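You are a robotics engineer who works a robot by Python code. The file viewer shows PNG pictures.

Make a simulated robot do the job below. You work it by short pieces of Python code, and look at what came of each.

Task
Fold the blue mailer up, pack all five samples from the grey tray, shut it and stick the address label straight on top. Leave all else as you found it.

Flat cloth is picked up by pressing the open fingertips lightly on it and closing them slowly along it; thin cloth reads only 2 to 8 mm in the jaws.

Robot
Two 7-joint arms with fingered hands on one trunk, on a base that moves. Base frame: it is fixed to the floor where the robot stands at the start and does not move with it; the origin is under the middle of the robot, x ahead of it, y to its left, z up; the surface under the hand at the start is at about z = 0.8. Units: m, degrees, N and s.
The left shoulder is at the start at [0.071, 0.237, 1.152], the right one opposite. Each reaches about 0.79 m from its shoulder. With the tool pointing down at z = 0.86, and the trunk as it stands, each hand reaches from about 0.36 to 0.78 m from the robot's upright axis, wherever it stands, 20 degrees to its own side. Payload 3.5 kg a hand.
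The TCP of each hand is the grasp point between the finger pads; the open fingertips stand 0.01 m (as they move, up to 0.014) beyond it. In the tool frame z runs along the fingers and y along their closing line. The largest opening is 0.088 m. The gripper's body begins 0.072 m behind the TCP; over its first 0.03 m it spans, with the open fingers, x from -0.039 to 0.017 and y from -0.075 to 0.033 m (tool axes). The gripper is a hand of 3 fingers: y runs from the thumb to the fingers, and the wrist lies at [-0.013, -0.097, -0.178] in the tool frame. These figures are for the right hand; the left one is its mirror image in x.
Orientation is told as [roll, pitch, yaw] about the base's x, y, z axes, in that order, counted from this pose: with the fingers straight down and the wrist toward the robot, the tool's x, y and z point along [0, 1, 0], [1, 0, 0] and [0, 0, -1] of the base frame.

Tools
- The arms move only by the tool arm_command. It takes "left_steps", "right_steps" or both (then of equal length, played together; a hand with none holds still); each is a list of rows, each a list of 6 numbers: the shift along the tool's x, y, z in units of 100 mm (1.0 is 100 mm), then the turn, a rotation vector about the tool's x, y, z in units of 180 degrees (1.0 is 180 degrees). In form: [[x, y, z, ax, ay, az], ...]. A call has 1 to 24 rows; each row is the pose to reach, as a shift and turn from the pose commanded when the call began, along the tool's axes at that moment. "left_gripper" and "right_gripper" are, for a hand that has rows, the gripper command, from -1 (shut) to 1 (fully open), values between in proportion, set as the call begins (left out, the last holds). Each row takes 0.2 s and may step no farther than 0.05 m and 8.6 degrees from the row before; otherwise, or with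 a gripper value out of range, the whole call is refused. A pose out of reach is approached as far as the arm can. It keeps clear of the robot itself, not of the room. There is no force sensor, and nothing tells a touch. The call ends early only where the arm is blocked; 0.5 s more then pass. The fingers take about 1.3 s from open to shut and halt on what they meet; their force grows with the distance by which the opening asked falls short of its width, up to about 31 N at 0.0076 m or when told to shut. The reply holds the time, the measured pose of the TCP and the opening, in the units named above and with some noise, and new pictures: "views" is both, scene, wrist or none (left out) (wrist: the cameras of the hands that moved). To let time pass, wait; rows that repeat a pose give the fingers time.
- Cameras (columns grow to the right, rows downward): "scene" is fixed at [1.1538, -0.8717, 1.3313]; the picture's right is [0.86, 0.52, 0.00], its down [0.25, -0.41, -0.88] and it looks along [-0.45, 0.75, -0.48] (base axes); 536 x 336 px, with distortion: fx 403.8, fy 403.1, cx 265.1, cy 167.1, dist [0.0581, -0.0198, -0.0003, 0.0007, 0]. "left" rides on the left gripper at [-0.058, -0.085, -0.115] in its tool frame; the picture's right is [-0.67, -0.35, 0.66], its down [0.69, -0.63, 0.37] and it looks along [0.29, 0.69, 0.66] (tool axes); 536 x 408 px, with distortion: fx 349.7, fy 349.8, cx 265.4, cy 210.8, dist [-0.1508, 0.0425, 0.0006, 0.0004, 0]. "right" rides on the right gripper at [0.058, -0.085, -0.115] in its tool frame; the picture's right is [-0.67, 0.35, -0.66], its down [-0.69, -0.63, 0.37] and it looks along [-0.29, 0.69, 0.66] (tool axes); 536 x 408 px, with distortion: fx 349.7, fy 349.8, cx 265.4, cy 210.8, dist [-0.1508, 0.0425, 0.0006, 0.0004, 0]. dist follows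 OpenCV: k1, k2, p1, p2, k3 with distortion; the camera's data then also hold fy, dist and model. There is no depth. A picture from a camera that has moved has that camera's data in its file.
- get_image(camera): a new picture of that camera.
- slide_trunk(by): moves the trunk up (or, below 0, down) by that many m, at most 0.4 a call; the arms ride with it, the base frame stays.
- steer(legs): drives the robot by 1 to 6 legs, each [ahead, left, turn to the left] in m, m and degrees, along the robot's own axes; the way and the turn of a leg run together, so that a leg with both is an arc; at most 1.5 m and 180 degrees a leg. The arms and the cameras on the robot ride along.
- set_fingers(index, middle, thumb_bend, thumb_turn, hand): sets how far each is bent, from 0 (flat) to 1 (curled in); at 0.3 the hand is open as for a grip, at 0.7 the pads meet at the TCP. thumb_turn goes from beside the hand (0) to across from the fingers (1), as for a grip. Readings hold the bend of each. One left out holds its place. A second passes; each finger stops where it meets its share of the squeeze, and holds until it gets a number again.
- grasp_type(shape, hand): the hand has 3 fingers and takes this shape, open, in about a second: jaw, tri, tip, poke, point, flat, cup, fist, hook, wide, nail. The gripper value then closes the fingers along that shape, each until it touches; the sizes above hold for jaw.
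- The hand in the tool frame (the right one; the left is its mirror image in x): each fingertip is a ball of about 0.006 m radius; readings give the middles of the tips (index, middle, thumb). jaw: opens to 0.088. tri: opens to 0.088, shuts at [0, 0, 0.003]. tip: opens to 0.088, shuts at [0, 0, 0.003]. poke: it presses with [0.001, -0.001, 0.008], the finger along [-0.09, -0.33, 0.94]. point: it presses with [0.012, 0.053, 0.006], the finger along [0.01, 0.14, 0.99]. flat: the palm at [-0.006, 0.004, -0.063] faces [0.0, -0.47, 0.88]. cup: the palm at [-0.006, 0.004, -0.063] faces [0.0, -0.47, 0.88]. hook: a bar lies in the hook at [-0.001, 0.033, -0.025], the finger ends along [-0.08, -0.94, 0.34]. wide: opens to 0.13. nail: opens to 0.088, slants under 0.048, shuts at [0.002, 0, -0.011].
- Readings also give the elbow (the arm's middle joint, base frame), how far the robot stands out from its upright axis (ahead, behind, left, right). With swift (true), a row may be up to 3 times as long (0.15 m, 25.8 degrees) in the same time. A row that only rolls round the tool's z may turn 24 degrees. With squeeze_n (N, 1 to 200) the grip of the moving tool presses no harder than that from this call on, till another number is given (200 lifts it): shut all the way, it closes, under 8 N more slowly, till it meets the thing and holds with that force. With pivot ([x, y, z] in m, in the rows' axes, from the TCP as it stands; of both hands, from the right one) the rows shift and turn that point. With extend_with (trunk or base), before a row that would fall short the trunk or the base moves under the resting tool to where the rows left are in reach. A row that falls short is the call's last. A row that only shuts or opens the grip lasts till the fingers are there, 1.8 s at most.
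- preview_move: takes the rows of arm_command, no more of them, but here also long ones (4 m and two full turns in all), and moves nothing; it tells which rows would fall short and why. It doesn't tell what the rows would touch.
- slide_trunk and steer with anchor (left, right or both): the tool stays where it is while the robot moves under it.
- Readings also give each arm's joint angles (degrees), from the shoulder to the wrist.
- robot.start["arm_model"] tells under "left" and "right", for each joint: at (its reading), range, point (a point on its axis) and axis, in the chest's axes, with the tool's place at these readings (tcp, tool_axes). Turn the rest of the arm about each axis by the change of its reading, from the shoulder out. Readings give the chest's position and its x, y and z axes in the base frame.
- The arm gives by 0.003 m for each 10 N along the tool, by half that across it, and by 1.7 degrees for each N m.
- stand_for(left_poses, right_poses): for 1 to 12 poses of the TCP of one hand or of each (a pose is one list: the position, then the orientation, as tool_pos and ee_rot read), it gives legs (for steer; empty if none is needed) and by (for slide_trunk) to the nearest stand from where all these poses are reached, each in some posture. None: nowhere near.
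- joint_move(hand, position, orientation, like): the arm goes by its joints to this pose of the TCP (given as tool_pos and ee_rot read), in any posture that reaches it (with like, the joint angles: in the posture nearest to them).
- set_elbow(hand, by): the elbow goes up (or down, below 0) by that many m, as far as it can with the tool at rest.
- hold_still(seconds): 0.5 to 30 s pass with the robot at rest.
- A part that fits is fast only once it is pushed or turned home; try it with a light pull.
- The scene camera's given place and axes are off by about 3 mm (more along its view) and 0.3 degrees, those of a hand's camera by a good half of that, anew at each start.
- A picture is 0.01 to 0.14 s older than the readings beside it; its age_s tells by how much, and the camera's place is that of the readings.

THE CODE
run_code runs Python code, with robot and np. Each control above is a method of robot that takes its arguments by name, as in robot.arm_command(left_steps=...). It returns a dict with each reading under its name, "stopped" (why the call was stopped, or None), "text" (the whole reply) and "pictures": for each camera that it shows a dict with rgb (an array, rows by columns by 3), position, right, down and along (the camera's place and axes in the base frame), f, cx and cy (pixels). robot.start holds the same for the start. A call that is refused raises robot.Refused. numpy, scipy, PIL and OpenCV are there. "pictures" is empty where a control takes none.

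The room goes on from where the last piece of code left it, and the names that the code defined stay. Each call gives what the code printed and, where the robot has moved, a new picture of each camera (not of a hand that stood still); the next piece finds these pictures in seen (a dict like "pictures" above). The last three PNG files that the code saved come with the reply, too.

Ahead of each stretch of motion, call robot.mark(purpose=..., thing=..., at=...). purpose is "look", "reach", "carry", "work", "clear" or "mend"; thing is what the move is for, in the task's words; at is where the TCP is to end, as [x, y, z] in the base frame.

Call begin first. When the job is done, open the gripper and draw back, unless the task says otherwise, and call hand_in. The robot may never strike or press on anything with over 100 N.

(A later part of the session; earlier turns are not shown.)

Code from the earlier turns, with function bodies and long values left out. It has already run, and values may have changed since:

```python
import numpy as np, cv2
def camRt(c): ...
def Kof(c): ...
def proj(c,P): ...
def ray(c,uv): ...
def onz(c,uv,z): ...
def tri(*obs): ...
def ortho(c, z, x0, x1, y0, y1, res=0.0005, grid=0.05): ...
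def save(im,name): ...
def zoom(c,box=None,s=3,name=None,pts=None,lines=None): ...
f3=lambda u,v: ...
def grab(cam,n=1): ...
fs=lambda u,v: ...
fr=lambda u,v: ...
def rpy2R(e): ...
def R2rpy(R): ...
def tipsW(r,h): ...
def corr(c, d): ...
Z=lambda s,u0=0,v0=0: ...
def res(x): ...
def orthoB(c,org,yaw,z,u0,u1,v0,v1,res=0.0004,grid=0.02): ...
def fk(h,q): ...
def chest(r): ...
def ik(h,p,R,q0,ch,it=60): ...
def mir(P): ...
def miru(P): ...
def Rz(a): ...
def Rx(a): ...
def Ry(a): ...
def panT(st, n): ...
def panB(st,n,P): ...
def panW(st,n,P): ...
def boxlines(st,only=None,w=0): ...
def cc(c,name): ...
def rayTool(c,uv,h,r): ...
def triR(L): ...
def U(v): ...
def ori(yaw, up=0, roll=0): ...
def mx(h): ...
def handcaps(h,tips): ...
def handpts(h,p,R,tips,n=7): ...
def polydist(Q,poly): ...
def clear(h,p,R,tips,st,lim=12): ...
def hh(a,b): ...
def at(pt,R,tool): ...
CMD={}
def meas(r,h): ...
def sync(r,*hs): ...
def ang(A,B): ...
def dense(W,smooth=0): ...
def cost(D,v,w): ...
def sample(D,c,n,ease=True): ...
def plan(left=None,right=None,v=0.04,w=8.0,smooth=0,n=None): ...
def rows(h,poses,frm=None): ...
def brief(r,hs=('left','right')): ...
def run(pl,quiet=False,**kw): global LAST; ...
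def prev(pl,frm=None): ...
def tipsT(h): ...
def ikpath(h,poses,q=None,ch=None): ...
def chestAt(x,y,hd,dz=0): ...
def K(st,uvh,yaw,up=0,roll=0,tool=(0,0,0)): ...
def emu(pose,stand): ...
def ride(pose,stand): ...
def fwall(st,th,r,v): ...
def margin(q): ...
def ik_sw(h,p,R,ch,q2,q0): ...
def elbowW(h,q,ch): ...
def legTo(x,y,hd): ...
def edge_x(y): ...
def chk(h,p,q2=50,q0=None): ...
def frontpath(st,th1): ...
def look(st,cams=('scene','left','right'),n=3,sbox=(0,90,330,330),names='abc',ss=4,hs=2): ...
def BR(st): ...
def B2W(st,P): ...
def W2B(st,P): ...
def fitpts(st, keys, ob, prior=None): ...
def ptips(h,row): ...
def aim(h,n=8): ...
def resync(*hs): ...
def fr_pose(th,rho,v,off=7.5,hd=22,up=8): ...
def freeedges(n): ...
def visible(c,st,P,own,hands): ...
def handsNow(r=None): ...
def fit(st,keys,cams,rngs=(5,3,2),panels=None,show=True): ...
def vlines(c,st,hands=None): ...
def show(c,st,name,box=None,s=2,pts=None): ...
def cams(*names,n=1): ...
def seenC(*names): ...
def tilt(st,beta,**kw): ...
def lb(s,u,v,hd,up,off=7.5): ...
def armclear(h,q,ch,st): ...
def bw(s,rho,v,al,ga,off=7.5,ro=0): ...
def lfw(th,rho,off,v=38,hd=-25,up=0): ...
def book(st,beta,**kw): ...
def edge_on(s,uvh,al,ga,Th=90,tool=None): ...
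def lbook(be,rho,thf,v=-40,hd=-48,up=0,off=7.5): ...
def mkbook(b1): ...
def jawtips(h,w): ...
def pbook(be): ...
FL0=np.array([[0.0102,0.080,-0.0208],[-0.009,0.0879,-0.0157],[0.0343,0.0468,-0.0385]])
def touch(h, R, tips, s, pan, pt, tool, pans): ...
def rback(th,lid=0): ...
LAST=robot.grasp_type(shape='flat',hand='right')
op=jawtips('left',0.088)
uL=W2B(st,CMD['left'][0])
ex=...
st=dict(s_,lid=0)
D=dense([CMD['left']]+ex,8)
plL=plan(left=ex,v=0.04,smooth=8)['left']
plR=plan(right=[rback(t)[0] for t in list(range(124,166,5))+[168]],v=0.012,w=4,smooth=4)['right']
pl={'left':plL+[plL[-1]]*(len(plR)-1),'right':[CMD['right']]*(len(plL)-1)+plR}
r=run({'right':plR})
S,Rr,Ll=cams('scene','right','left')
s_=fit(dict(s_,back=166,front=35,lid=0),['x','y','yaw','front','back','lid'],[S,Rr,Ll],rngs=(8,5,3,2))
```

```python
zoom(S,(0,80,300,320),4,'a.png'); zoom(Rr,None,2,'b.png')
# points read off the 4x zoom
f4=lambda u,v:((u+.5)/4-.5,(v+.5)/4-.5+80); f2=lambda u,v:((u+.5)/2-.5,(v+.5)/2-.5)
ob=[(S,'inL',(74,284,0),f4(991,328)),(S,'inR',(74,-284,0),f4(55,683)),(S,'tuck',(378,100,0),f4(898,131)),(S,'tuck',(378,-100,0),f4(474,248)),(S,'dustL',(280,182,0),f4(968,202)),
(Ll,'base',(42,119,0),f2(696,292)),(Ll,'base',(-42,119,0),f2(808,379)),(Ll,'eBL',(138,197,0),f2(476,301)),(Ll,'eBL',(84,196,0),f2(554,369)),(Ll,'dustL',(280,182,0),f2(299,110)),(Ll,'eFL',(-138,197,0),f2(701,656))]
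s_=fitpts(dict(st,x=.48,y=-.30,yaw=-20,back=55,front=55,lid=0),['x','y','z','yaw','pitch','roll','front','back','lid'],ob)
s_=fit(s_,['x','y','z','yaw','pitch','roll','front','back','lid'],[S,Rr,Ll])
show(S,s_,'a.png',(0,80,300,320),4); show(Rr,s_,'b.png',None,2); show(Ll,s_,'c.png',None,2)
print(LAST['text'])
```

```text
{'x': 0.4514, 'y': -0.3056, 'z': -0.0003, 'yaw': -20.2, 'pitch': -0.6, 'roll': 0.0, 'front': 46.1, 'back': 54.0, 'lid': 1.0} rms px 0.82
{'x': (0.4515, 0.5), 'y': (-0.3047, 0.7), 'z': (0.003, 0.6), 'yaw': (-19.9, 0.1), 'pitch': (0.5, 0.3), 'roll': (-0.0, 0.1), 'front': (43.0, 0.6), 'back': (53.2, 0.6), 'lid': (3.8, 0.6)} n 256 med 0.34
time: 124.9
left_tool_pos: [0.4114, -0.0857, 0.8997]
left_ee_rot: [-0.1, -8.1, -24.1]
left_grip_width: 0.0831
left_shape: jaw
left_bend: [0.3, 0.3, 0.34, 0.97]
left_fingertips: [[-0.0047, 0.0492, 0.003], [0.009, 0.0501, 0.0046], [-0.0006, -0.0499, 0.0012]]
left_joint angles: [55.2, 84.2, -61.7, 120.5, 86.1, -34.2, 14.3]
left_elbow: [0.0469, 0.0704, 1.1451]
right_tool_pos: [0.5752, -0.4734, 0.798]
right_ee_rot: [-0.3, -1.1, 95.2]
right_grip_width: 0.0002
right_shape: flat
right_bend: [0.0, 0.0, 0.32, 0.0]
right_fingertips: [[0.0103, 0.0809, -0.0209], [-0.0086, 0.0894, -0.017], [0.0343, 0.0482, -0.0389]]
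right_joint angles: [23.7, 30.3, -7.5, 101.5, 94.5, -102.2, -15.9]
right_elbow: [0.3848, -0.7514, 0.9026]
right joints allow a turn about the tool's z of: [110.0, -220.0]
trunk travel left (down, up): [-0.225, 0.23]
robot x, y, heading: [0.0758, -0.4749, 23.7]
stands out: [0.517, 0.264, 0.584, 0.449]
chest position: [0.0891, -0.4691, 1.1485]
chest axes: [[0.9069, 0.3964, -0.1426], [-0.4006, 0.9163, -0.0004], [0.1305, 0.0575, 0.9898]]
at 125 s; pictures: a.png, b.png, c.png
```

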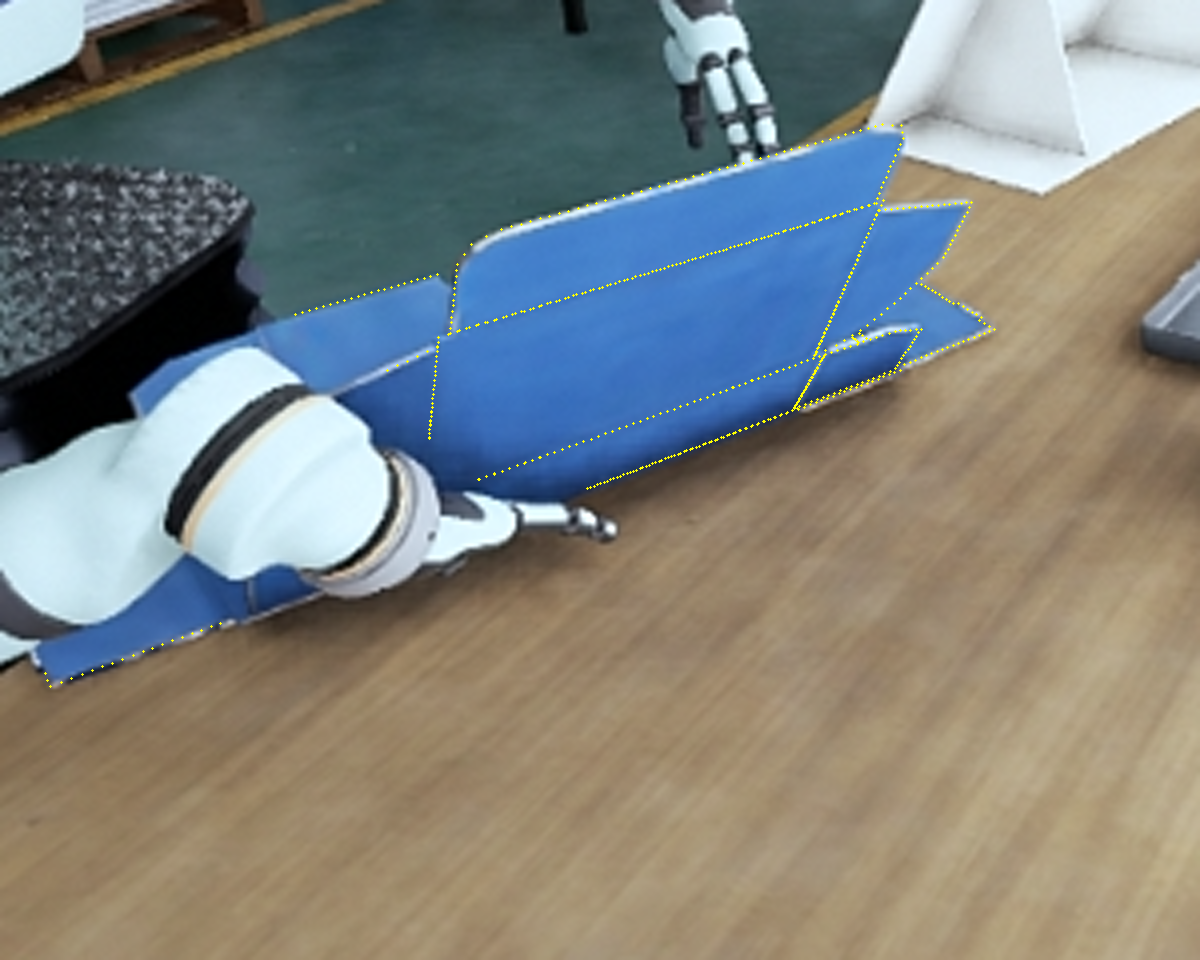

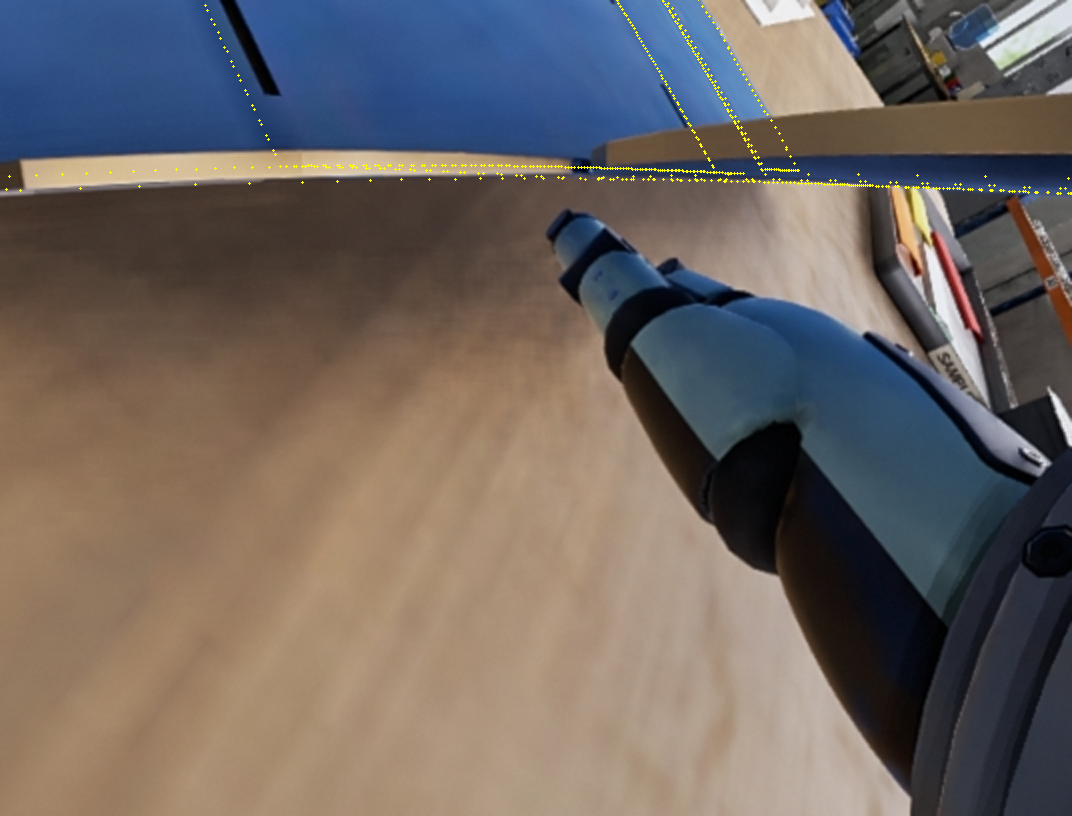

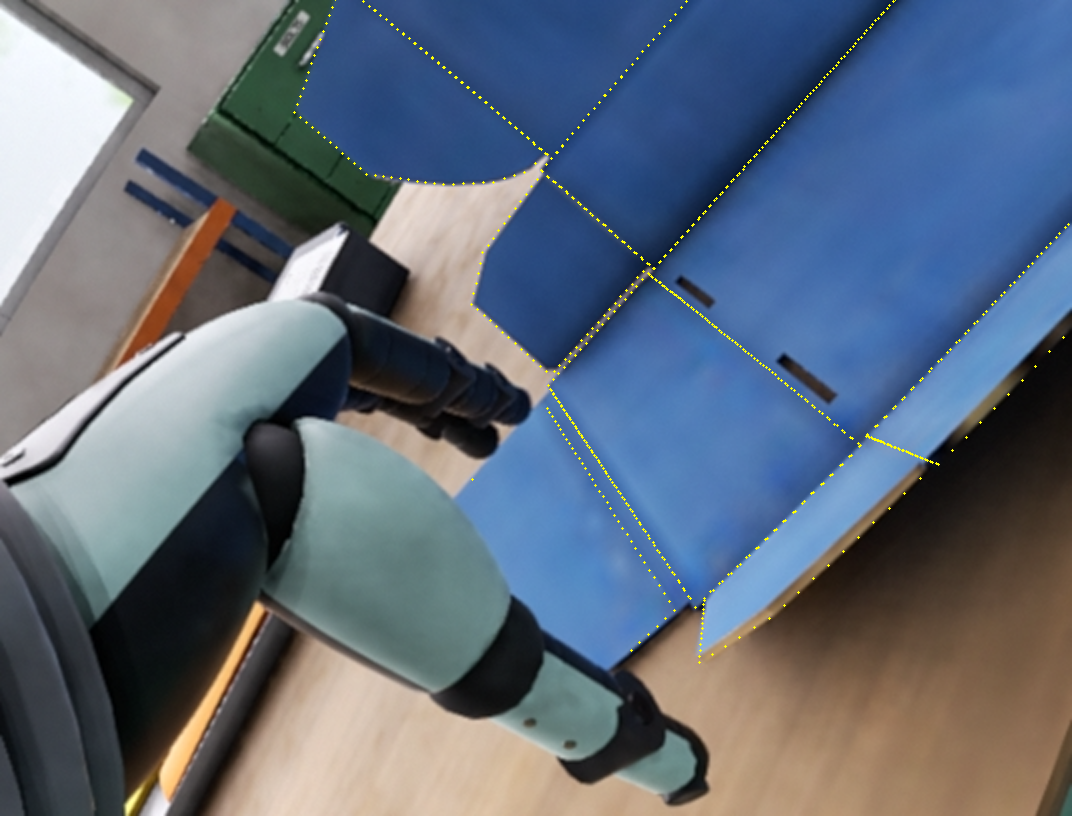

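```python
st=dict(s_,z=0,pitch=0,roll=0,lid=1,front=44.5,back=54,tuck=0)
print(clear('right',*meas(LAST,'right'),tipsT('right'),st,30))
def RB(s,hd,up,roll=0): return ori(s['yaw']+hd,up,roll)
TIP=np.array([0,0,0.003])
def lpin(s,fr,v=30,rho=40,dz=0):
    s=dict(s,front=fr); p,R=at(panW(s,'front',(-79-rho,v,0)),RB(s,-2,70-fr),TIP); return p+[0,0,dz],R
sW=dict(st,x=st['x']+0.010,front=90)
OP=jawtips('right',0.088); FT=OP[:2].mean(0)
keyL=[lpin(st,44.5),lpin(sW,67),lpin(sW,90)]
keyR=[K(sW,(105,-182,22),90,15,0,FL0[0]),K(sW,(25,-100,55),100,5,0,FL0[0]),K(sW,(-90,-182,45),90,5,0,FL0[1]),K(sW,(-50,-68,58),110,-10,0,FL0[0]),
      K(sW,(-35,-310,-55),90,35,0,FT),K(sW,(-35,-260,-55),90,35,0,FT),K(sW,(-35,-225,95),90,35,0,FT),K(sW,(-25,-133,135),90,20,0,FT),K(sW,(-10,-60,84),90,0,0,FT),K(sW,(0,-122,25),90,0)]
x0,y0,h0=LAST['robot x, y, heading']
def standAt(a,l,t): q=np.array([x0,y0,0])+Rz(h0)@[a,l,0]; return (q[0],q[1],h0+t)
import dis; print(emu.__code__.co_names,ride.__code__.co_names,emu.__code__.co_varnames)
for leg in [(-0.13,0,0),(-0.15,0.05,0),(-0.17,0.08,-8),(-0.15,0.12,-12)]:
    sd=standAt(*leg); print('---',leg,np.round(sd,3))
    for h,keys in(('left',keyL),('right',keyR)):
        sh=np.array([sd[0],sd[1],0])+Rz(sd[2])@[0.088,0.237 if h=='left' else -0.237,1.15]
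        W=[p+R@(np.array([-.0127,-.097,-.178])*mx(h)) for p,R in keys]
        print(h,[round(float(np.linalg.norm(w-sh)),2) for w in W],[((w-[sd[0],sd[1],0])@Rz(sd[2]))[:2].round(2).tolist() for w in W])
```

```text
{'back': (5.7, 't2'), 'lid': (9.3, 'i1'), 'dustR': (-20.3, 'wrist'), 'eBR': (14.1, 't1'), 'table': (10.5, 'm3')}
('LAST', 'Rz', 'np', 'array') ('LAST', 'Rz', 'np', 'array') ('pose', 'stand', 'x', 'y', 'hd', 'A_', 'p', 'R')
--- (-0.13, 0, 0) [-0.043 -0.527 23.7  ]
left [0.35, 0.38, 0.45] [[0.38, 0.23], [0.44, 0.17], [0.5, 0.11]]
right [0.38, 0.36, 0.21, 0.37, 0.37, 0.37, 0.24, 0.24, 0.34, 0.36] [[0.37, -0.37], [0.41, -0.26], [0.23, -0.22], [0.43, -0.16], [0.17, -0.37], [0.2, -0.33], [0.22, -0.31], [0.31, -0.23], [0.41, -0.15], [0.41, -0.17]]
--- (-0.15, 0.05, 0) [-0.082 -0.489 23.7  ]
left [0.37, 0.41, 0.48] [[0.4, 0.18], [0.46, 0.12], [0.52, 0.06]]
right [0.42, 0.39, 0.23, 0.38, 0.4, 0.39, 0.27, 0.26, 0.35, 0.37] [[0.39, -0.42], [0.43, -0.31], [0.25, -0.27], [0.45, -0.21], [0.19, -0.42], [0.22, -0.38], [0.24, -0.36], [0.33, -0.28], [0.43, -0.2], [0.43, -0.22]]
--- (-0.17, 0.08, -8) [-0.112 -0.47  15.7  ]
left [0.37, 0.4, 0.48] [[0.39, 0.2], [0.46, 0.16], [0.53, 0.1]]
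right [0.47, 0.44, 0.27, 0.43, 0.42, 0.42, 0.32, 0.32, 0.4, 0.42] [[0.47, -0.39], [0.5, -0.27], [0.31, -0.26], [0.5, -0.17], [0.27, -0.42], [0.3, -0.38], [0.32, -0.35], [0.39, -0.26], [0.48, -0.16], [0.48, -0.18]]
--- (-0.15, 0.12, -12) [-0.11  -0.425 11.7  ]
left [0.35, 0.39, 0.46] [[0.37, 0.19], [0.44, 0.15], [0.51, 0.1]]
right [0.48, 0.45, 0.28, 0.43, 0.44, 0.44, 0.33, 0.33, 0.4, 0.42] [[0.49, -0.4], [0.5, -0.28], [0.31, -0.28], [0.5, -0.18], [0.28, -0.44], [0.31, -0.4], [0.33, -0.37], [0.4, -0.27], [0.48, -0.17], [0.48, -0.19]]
at 125 s; pictures: none, as the robot has not moved
```

```python
leg=(-0.17,0.08,-8); sd=standAt(*leg)
def earB(s,psi,bk=None):
    I=lambda ys:float(np.interp(psi,(0,30,60,90,110,130),ys))
    s=dict(s,eBR=psi,back=bk if bk else I((60,63,60,54,50,46)))
    R=RB(s,I((84,80,78,76,74,72)),I((18,18,16,14,12,10)))
    p,w=touch('right',R,FL0,s,'eBR',(79+I((34,34,32,30,28,28)),-122-I((55,56,58,58,58,58))),FL0[0],('eBR',))
    return p,s,w
for psi in (0,15,30,45,60,75,90,110,130):
    (p,R),s,w=earB(sW,psi); Rp,t=panT(s,'eBR')
    print(psi,W2B(s,p+R@FL0[0]).round(),[((W2B(s,p+R@t_)-t)@Rp-[79,-122,0]).round().tolist() for t_ in FL0],clear('right',p,R,FL0,s,14))
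print(W2B(st,CMD['right'][0]+CMD['right'][1]@FL0[0]).round())
```

```text
0 [ 114. -177.   19.] [[34.0, -55.0, -21.0], [42.0, -48.0, -39.0], [26.0, -89.0, 6.0]] {'eBR': (0.0, 'i2'), 'table': (12.1, 'm3')}
15 [  95. -179.   30.] [[34.0, -56.0, -15.0], [42.0, -44.0, -31.0], [26.0, -95.0, 4.0]] {'eBR': (-0.0, 'i2')}
30 [  78. -176.   39.] [[34.0, -56.0, -10.0], [41.0, -41.0, -24.0], [26.0, -99.0, -1.0]] {'eBR': (-0.0, 'i2')}
45 [  64. -168.   45.] [[33.0, -57.0, -8.0], [41.0, -40.0, -18.0], [25.0, -101.0, -9.0]] {'eBR': (0.0, 'i2')}
60 [  55. -157.   51.] [[32.0, -58.0, -7.0], [40.0, -39.0, -13.0], [23.0, -100.0, -19.0]] {'eBR': (-0.0, 'i3')}
75 [  51. -144.   55.] [[31.0, -58.0, -7.0], [40.0, -39.0, -8.0], [21.0, -96.0, -29.0]] {'eBR': (-0.0, 'i3')}
90 [  50. -133.   58.] [[30.0, -58.0, -11.0], [40.0, -39.0, -8.0], [18.0, -89.0, -41.0]] {'eBR': (0.0, 'm3')}
110 [  51. -118.   60.] [[28.0, -58.0, -17.0], [39.0, -42.0, -8.0], [15.0, -79.0, -54.0]] {'eBR': (0.0, 'm3')}
130 [  57. -100.   60.] [[28.0, -58.0, -21.0], [40.0, -46.0, -8.0], [13.0, -66.0, -62.0]] {'eBR': (0.0, 'm3')}
[131. -49.  19.]
at 125 s; pictures: none, as the robot has not moved
```

```python
def earB(s,psi,bk=None):
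    I=lambda ys:float(np.interp(psi,(0,30,60,90,110,130),ys))
    s=dict(s,eBR=psi,back=bk if bk else I((58,63,60,54,50,46)))
    R=RB(s,I((102,96,88,80,76,74)),I((20,18,16,14,12,10)))
    p,w=touch('right',R,FL0,s,'eBR',(79+I((34,34,32,30,28,28)),-122-I((53,55,57,60,60,60))),FL0[0],('eBR',))
    return p,s,w
pre=K(st,(142,-175,17),102,20,0,FL0[0])
mid=K(st,(152,-85,18),110,6,0,FL0[0])
D=dense([CMD['right'],mid,pre],10)
for bk in (54,48): print([clear('right',p,R,FL0,dict(st,back=bk),10) for p,R in D[::12]+[D[-1]]])
pl=plan(right=[mid,pre],v=0.03,smooth=10); print(prev(pl))
print(prev({'right':[emu(pre,sd)]}))
print(pre[0],pre[0]+pre[1]@[-.0127,-.097,-.178])
```

```text
[{'back': (6.0, 't2'), 'lid': (8.8, 'i1'), 'dustR': (-19.3, 'wrist')}, {'dustR': (4.8, 'ring'), 'table': (9.6, 'm3')}, {'table': (9.5, 'm3')}, {'table': (9.9, 'm3')}, {}, {}, {}]
[{'back': (0.1, 't2'), 'lid': (0.4, 'palm1'), 'dustR': (-33.3, 'ring'), 'eBR': (8.6, 't1')}, {'back': (9.8, 't2'), 'dustR': (-11.2, 'ring'), 'table': (9.6, 'm3')}, {'table': (9.5, 'm3')}, {'table': (9.9, 'm3')}, {}, {}, {}]
every row is in reach
right fingertips at the last pose, as now bent (base frame): [[0.526, -0.517, 0.818], [0.546, -0.511, 0.818], [0.497, -0.55, 0.824]]
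every row is in reach
right fingertips at the last pose, as now bent (base frame): [[0.715, -0.433, 0.819], [0.734, -0.424, 0.819], [0.691, -0.47, 0.825]]
[ 0.5264 -0.5864  0.7719] [ 0.5182 -0.7387  0.906 ]
at 125 s; pictures: scene
```

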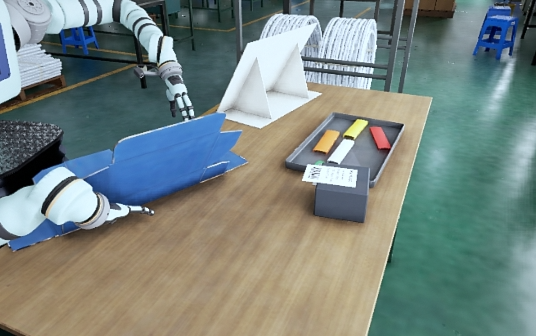

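```python
pre=K(st,(140,-174,18),100,16,0,FL0[0])
robot.mark(purpose='mend',thing='blue mailer: right hand out to the back right ear',at=list(map(float,pre[0])))
r=run(plan(right=[mid,pre],v=0.03,smooth=10))
robot.mark(purpose='mend',thing='blue mailer: step back to face the shifted blank',at=list(map(float,pre[0])))
r=robot.steer(legs=[legTo(*sd)],anchor='right'); LAST=r; print(r['stopped']); sync(r,'left','right'); brief(r); print(r['robot x, y, heading'])
S,Rr,Ll=cams('scene','right','left')
s_=fit(dict(st),['x','y','yaw','front','back','lid'],[S,Rr,Ll],rngs=(8,5,3,2))
show(S,s_,'a.png',(0,80,300,320),4); show(Rr,s_,'b.png',None,2); show(Ll,s_,'c.png',None,2)
```

```text
> right joints allow a turn about the tool's z of: [70.0, -220.0]
right t 126.5 [ 0.522  -0.591   0.7765] [ -0.7 -16.   80. ] err mm [ 0.1 -3.2 -1.3] deg 0.8 w 0.0002 q [ -6  26  15 114 101 -90 -34]
None
left t 130.8 [ 0.277  -0.1282  0.9002] [  0.   -8.1 -32. ] err mm [0. 0. 0.] deg 0.0 w 0.0831 q [ 55  84 -62 121  86 -34  14]
right t 130.8 [ 0.5246 -0.585   0.7776] [ -0.2 -15.8  80.2] err mm [0. 0. 0.] deg 0.0 w 0.0002 q [ 39  29   7  57 102 -94 -50]
[-0.1103, -0.4698, 15.4]
{'x': (0.4496, 0.4), 'y': (-0.303, 0.5), 'yaw': (-19.5, 0.1), 'front': (44.8, 0.3), 'back': (53.9, 0.4), 'lid': (2.0, 0.5)} n 369 med 0.54
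at 131 s; pictures: scene, right, left, a.png, b.png, c.png
```

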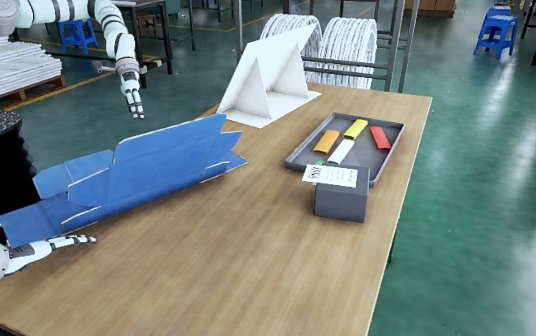

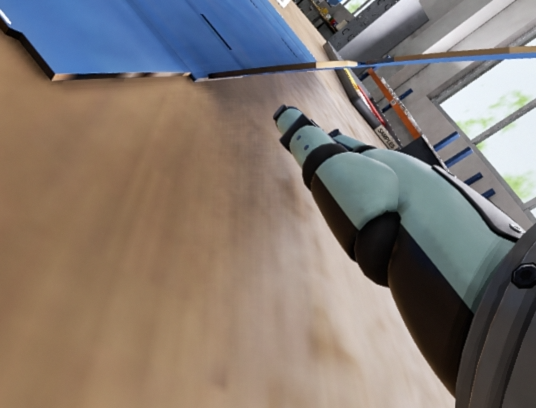

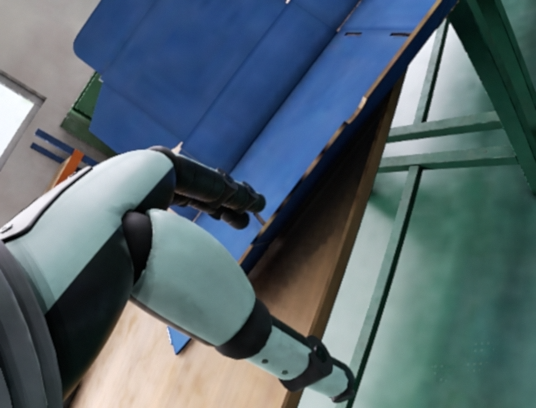

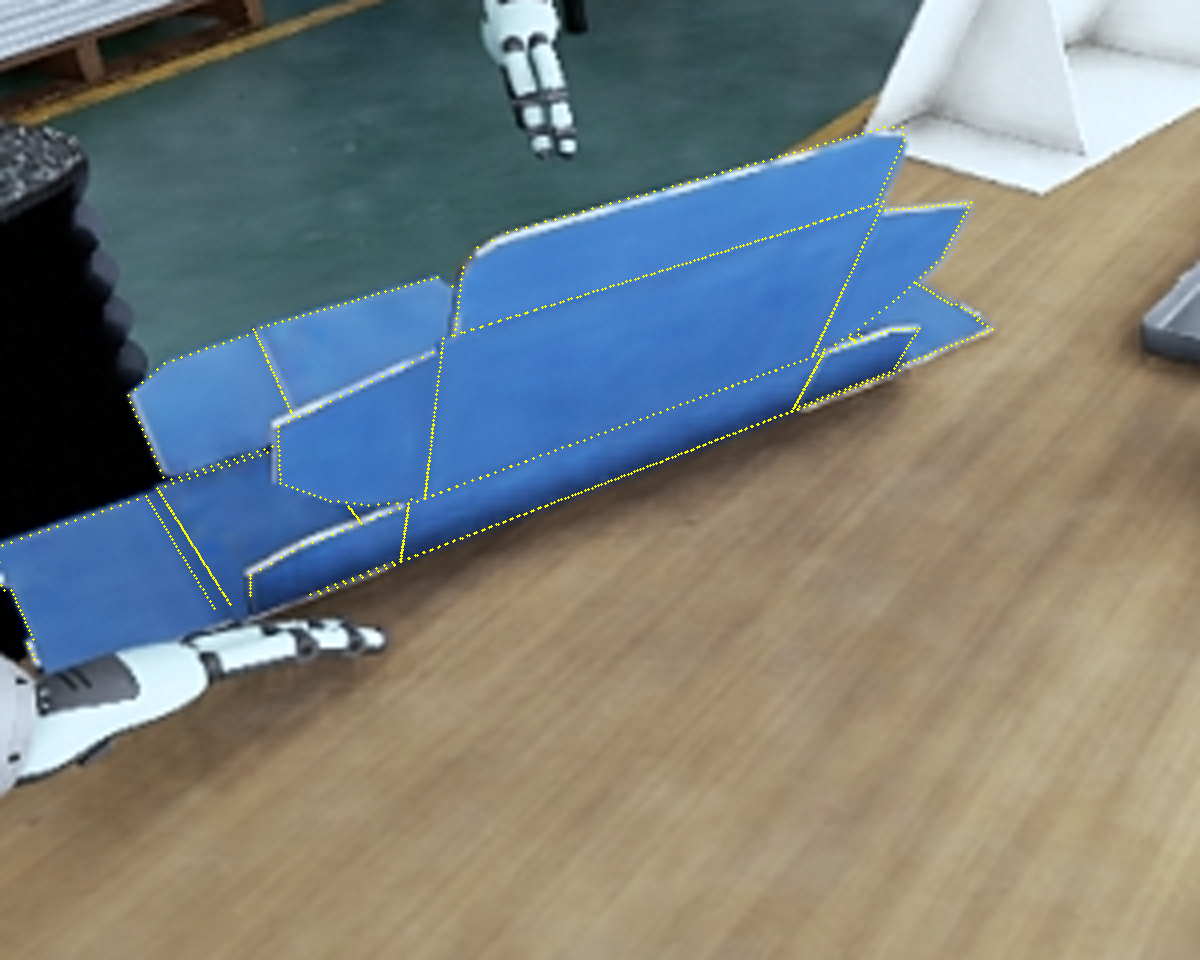

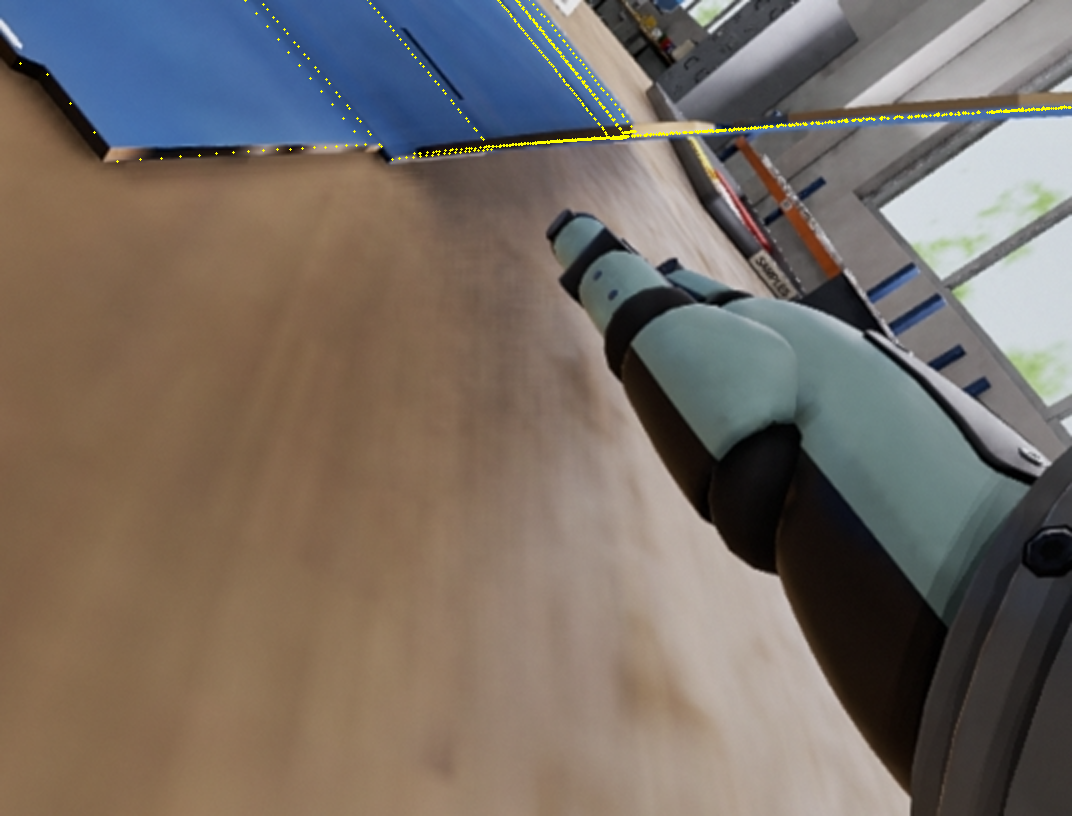

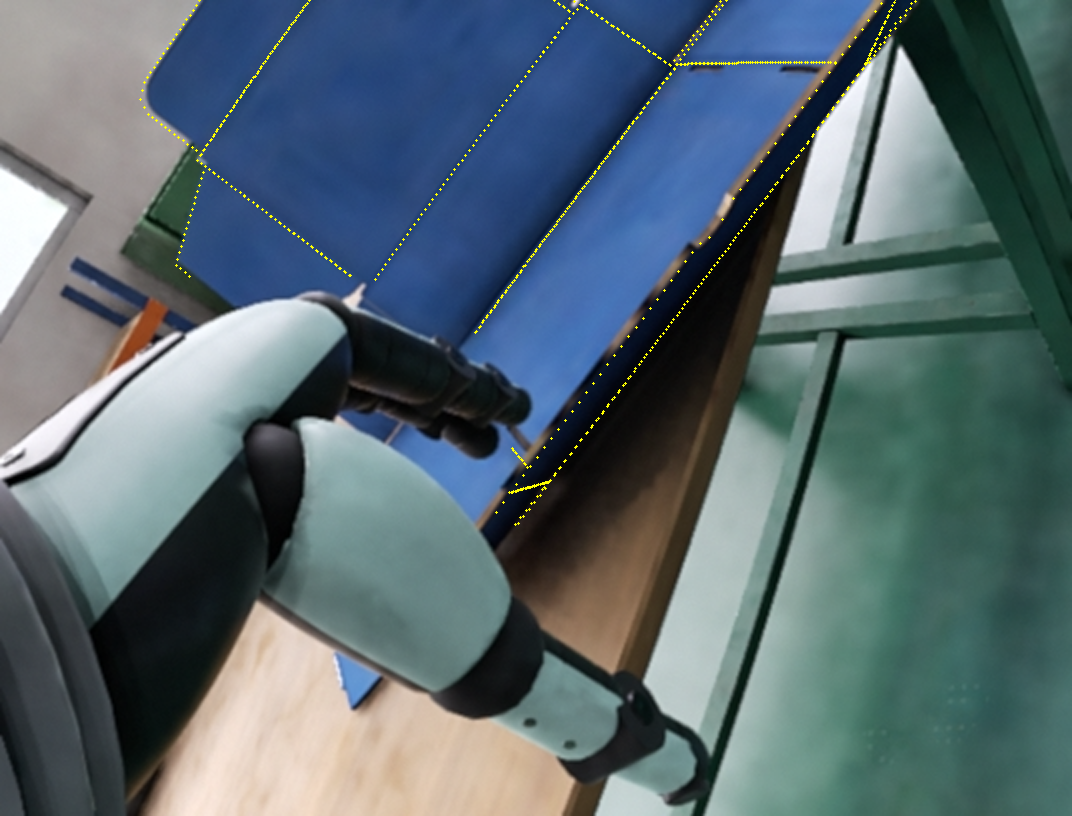

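```python
st=dict(s_,z=0,pitch=0,roll=0,tuck=0)
resync('left','right')
VL=18
g=lpin(st,45,VL); pg=(g[0]+g[1]@[0,0,-0.05],g[1])
tips=jawtips('left',0.058)
D=dense([CMD['left'],pg,g],12); m={}
for i,(p,R) in enumerate(D):
    for k,v in clear('left',p,R,jawtips('left',0.088) if i<len(D)//2 else tips,st,25).items():
        if k not in m or v[0]<m[k][0]: m[k]=(v[0],v[1],i)
print(m,len(D)); print('shut',clear('left',*g,jawtips('left',0.003),st,25))
pl=plan(left=[pg,g],v=0.03,smooth=12); print(len(pl['left']),prev(pl))
sW=dict(st,x=st['x']+0.028,front=90)
print(prev({'left':pl['left']+[lpin(dict(st,x=st['x']+0.028*t),45+45*t,VL) for t in np.linspace(0,1,7)]}))
robot.mark(purpose='reach',thing='blue mailer: front wall',at=list(map(float,g[0])))
r=run(pl,left_gripper=0.32)
S,Ll=cams('scene','left'); show(Ll,st,'a.png',None,2); print(clear('left',*meas(r,'left'),tipsT('left'),st,40))
```

```text
left aim shift mm [-1.4  0.4  0.6] 0.46
right aim shift mm [-0.2 -1.3 -0.7] 0.07
{'front': (4.7, 't1', 90), 'table': (24.3, 't2', 90)} 91
shut {'front': (-5.2, 't2'), 'table': (19.9, 't2')}
7 every row is in reach
left fingertips at the last pose, as now bent (base frame): [[0.394, -0.271, 0.85], [0.401, -0.258, 0.849], [0.312, -0.233, 0.81]]
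every row is in reach
left fingertips at the last pose, as now bent (base frame): [[0.451, -0.281, 0.825], [0.456, -0.268, 0.822], [0.367, -0.243, 0.86]]
  > left joints allow a turn about the tool's z of: [240.0, -90.0]
left t 133.3 [ 0.3551 -0.2476  0.8323] [  0.  -24.4 -21.4] err mm [ 1.7  2.2 -0.5] deg 0.6 w 0.0604 q [ 38  48 -50 112  28 -42  53]
{'base': (33.6, 'i3'), 'front': (3.8, 't1'), 'table': (23.5, 't2')}
at 133 s; pictures: scene, left, a.png
```

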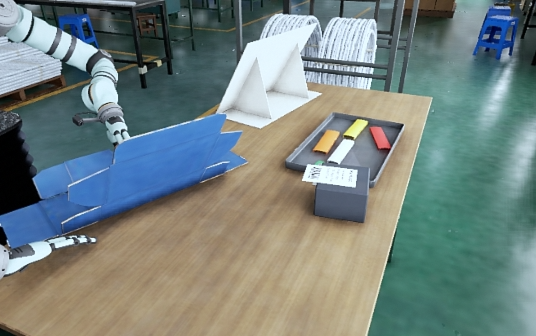

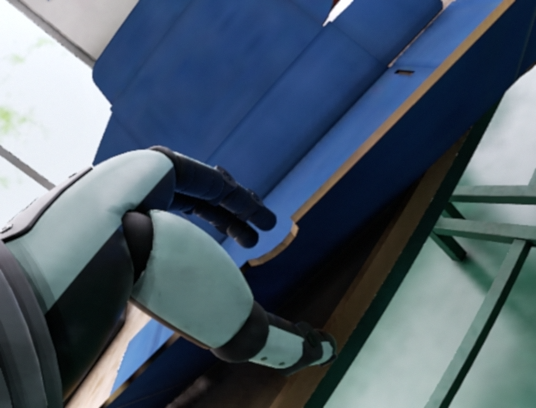

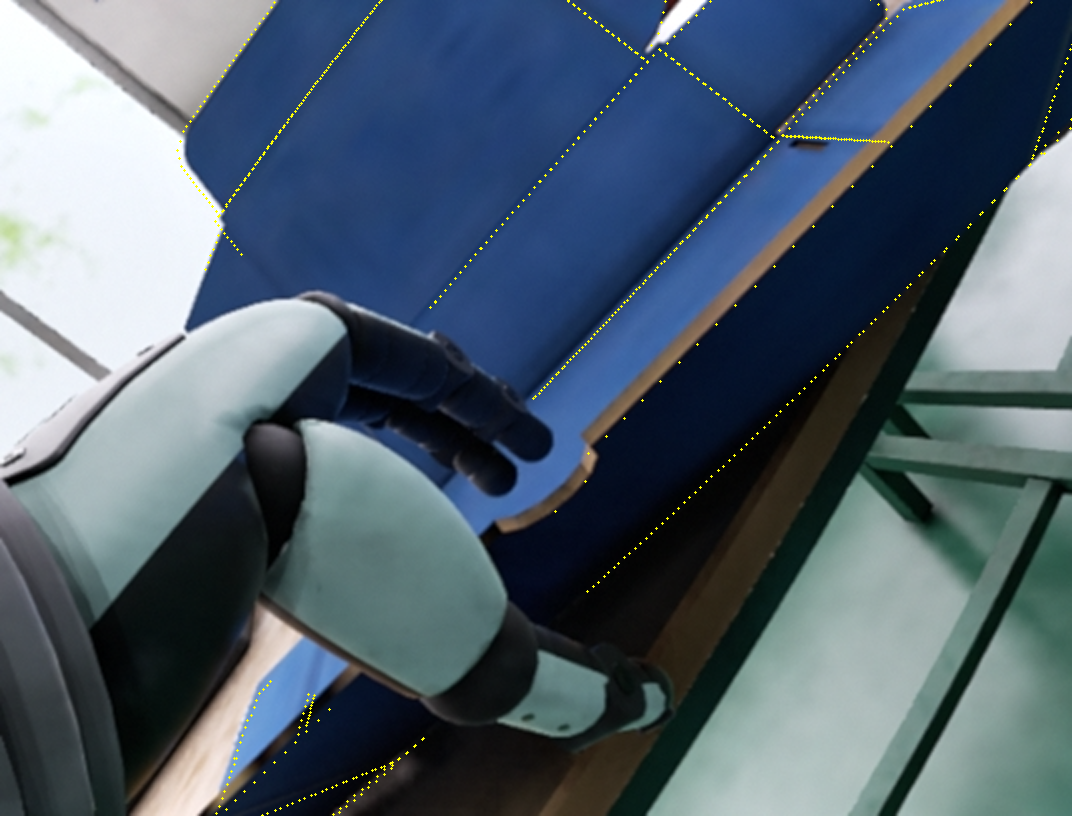

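```python
robot.mark(purpose='work',thing='blue mailer: raise the front wall',at=list(map(float,lpin(sW,90,VL)[0])))
r=run({'left':[CMD['left']]},left_gripper=-1,squeeze_n=200)
print(r['left_fingertips'])
if r['left_grip_width']<0.006:
    W=[lpin(dict(st,x=st['x']+0.028*t),45+45*t,VL,dz=0.0005) for t in np.linspace(0,1,7)[1:]]
    r=run(plan(left=W,v=0.02,w=7))
S,Rr,Ll=cams('scene','right','left')
s_=fit(dict(sW,front=86),['x','y','z','yaw','pitch','roll','front','back','lid'],[S,Rr,Ll],rngs=(8,5,3,2))
show(S,s_,'a.png',(0,80,300,320),4); show(Ll,s_,'b.png',None,2)
```

```text
> left joints allow a turn about the tool's z of: [240.0, -90.0]
left t 136.2 [ 0.3562 -0.2496  0.8338] [  0.1 -25.  -21.5] err mm [2.8 0.2 1. ] deg 0.1 w 0.0006 q [ 38  48 -50 113  28 -42  53]
[[-0.0047, 0.0024, 0.0019], [0.0094, 0.0034, 0.0034], [-0.0001, -0.0078, 0.0014]]
  > left joints allow a turn about the tool's z of: [60.0, -100.0]
left t 138.6 [ 0.4108 -0.26    0.8434] [ -0.2  20.1 -21.5] err mm [ 0.7  0.1 -1.7] deg 0.2 w 0.0 q [ 76  33 -66  75  93 -83  43]
{'x': (0.4696, 0.4), 'y': (-0.3027, 0.5), 'z': (0.0026, 0.3), 'yaw': (-20.3, 0.1), 'pitch': (1.5, 0.2), 'roll': (0.1, 0.1), 'front': (94.2, 0.5), 'back': (47.4, 0.6), 'lid': (9.2, 0.6)} n 305 med 0.42
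at 139 s; pictures: scene, left, a.png, b.png
```

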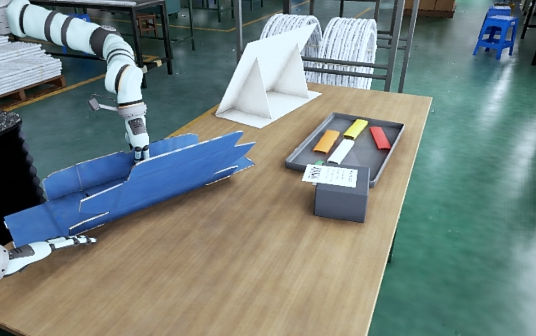

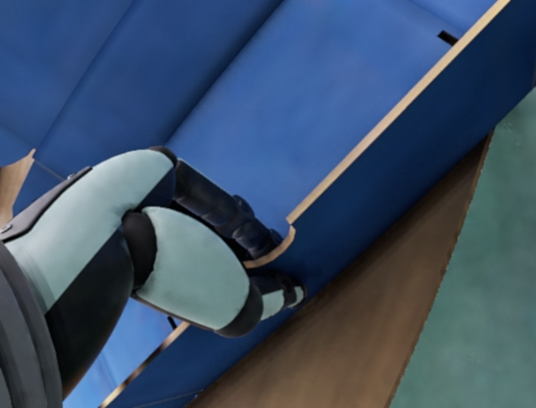

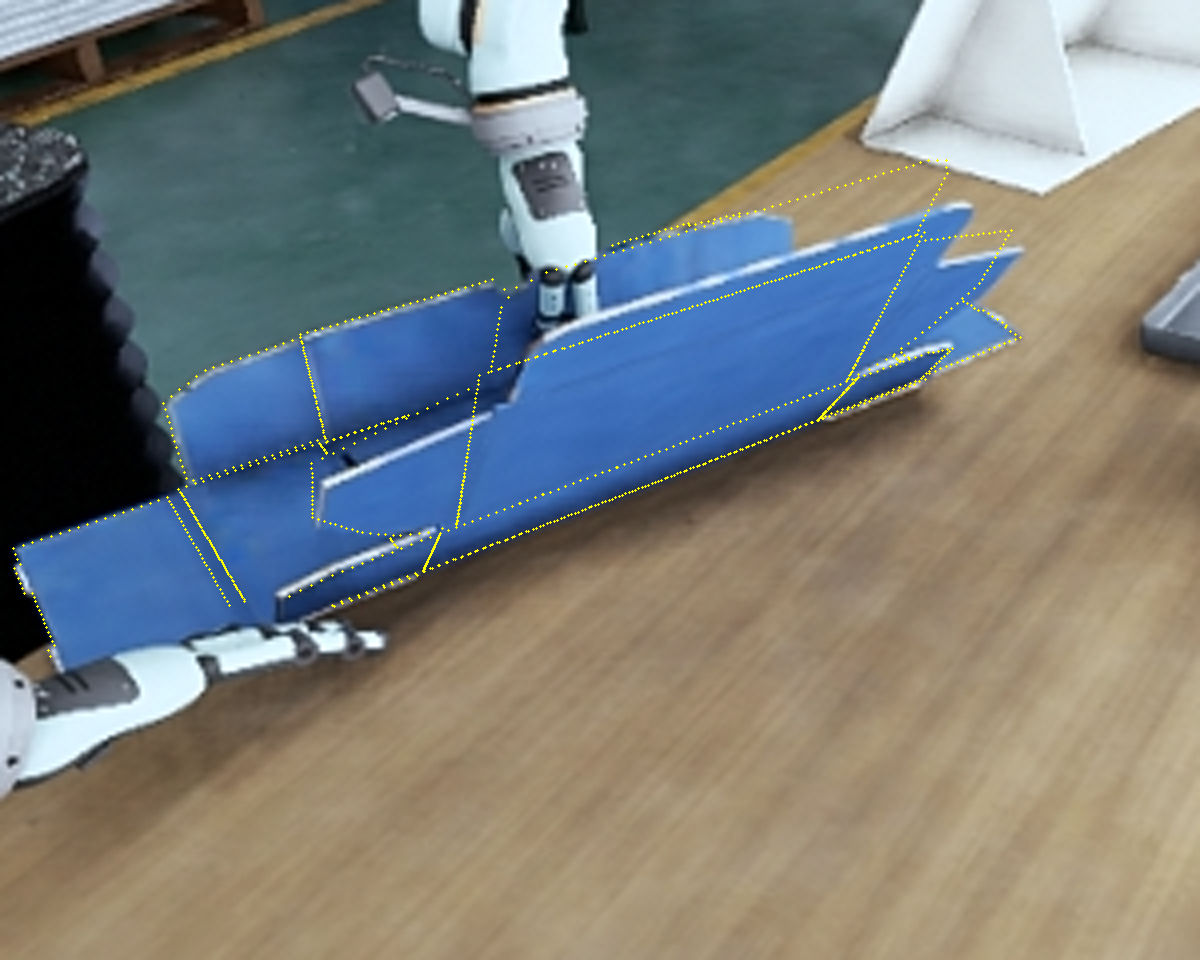

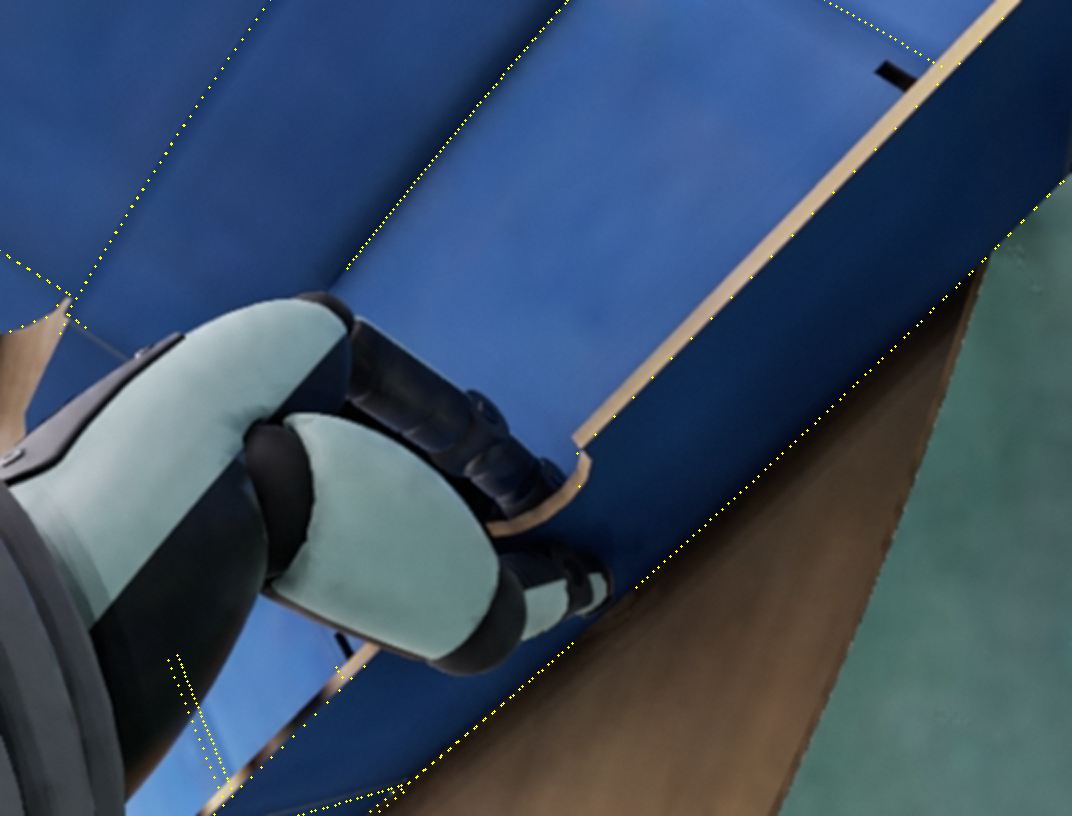

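```python
s_=fit(dict(s_,back=47,lid=0),['x','y','z','yaw','pitch','roll','front','back'],[S,Rr,Ll],rngs=(6,4,2))
s_=fit(s_,['x','y','z','yaw','pitch','roll','front','back','lid'],[S,Rr,Ll],rngs=(3,2))
show(S,s_,'a.png',(0,80,300,320),4); show(Rr,s_,'b.png',None,2)
p,R=meas(LAST,'left'); Rp,t=panT(s_,'front'); print('TCP on wall',(W2B(s_,p)-t)@Rp, 'hinge z',B2W(s_,(-79,18,0)))
print(clear('right',*meas(LAST,'right'),tipsT('right'),s_,30))
```

```text
{'x': (0.469, 0.5), 'y': (-0.3022, 0.6), 'z': (0.0021, 0.4), 'yaw': (-20.4, 0.1), 'pitch': (1.8, 0.3), 'roll': (0.2, 0.1), 'front': (94.5, 0.5), 'back': (49.6, 0.4)} n 348 med 0.43
{'x': (0.4693, 0.5), 'y': (-0.3022, 0.7), 'z': (0.0021, 0.3), 'yaw': (-20.4, 0.1), 'pitch': (1.8, 0.3), 'roll': (0.1, 0.1), 'front': (94.4, 0.5), 'back': (49.9, 0.5), 'lid': (-0.4, 0.5)} n 349 med 0.39
TCP on wall [-116.744    19.2077    5.4304] hinge z [ 0.4016 -0.2577  0.8065]
{'eBR': (6.2, 'i2'), 'table': (10.6, 'm3')}
at 139 s; pictures: a.png, b.png
```

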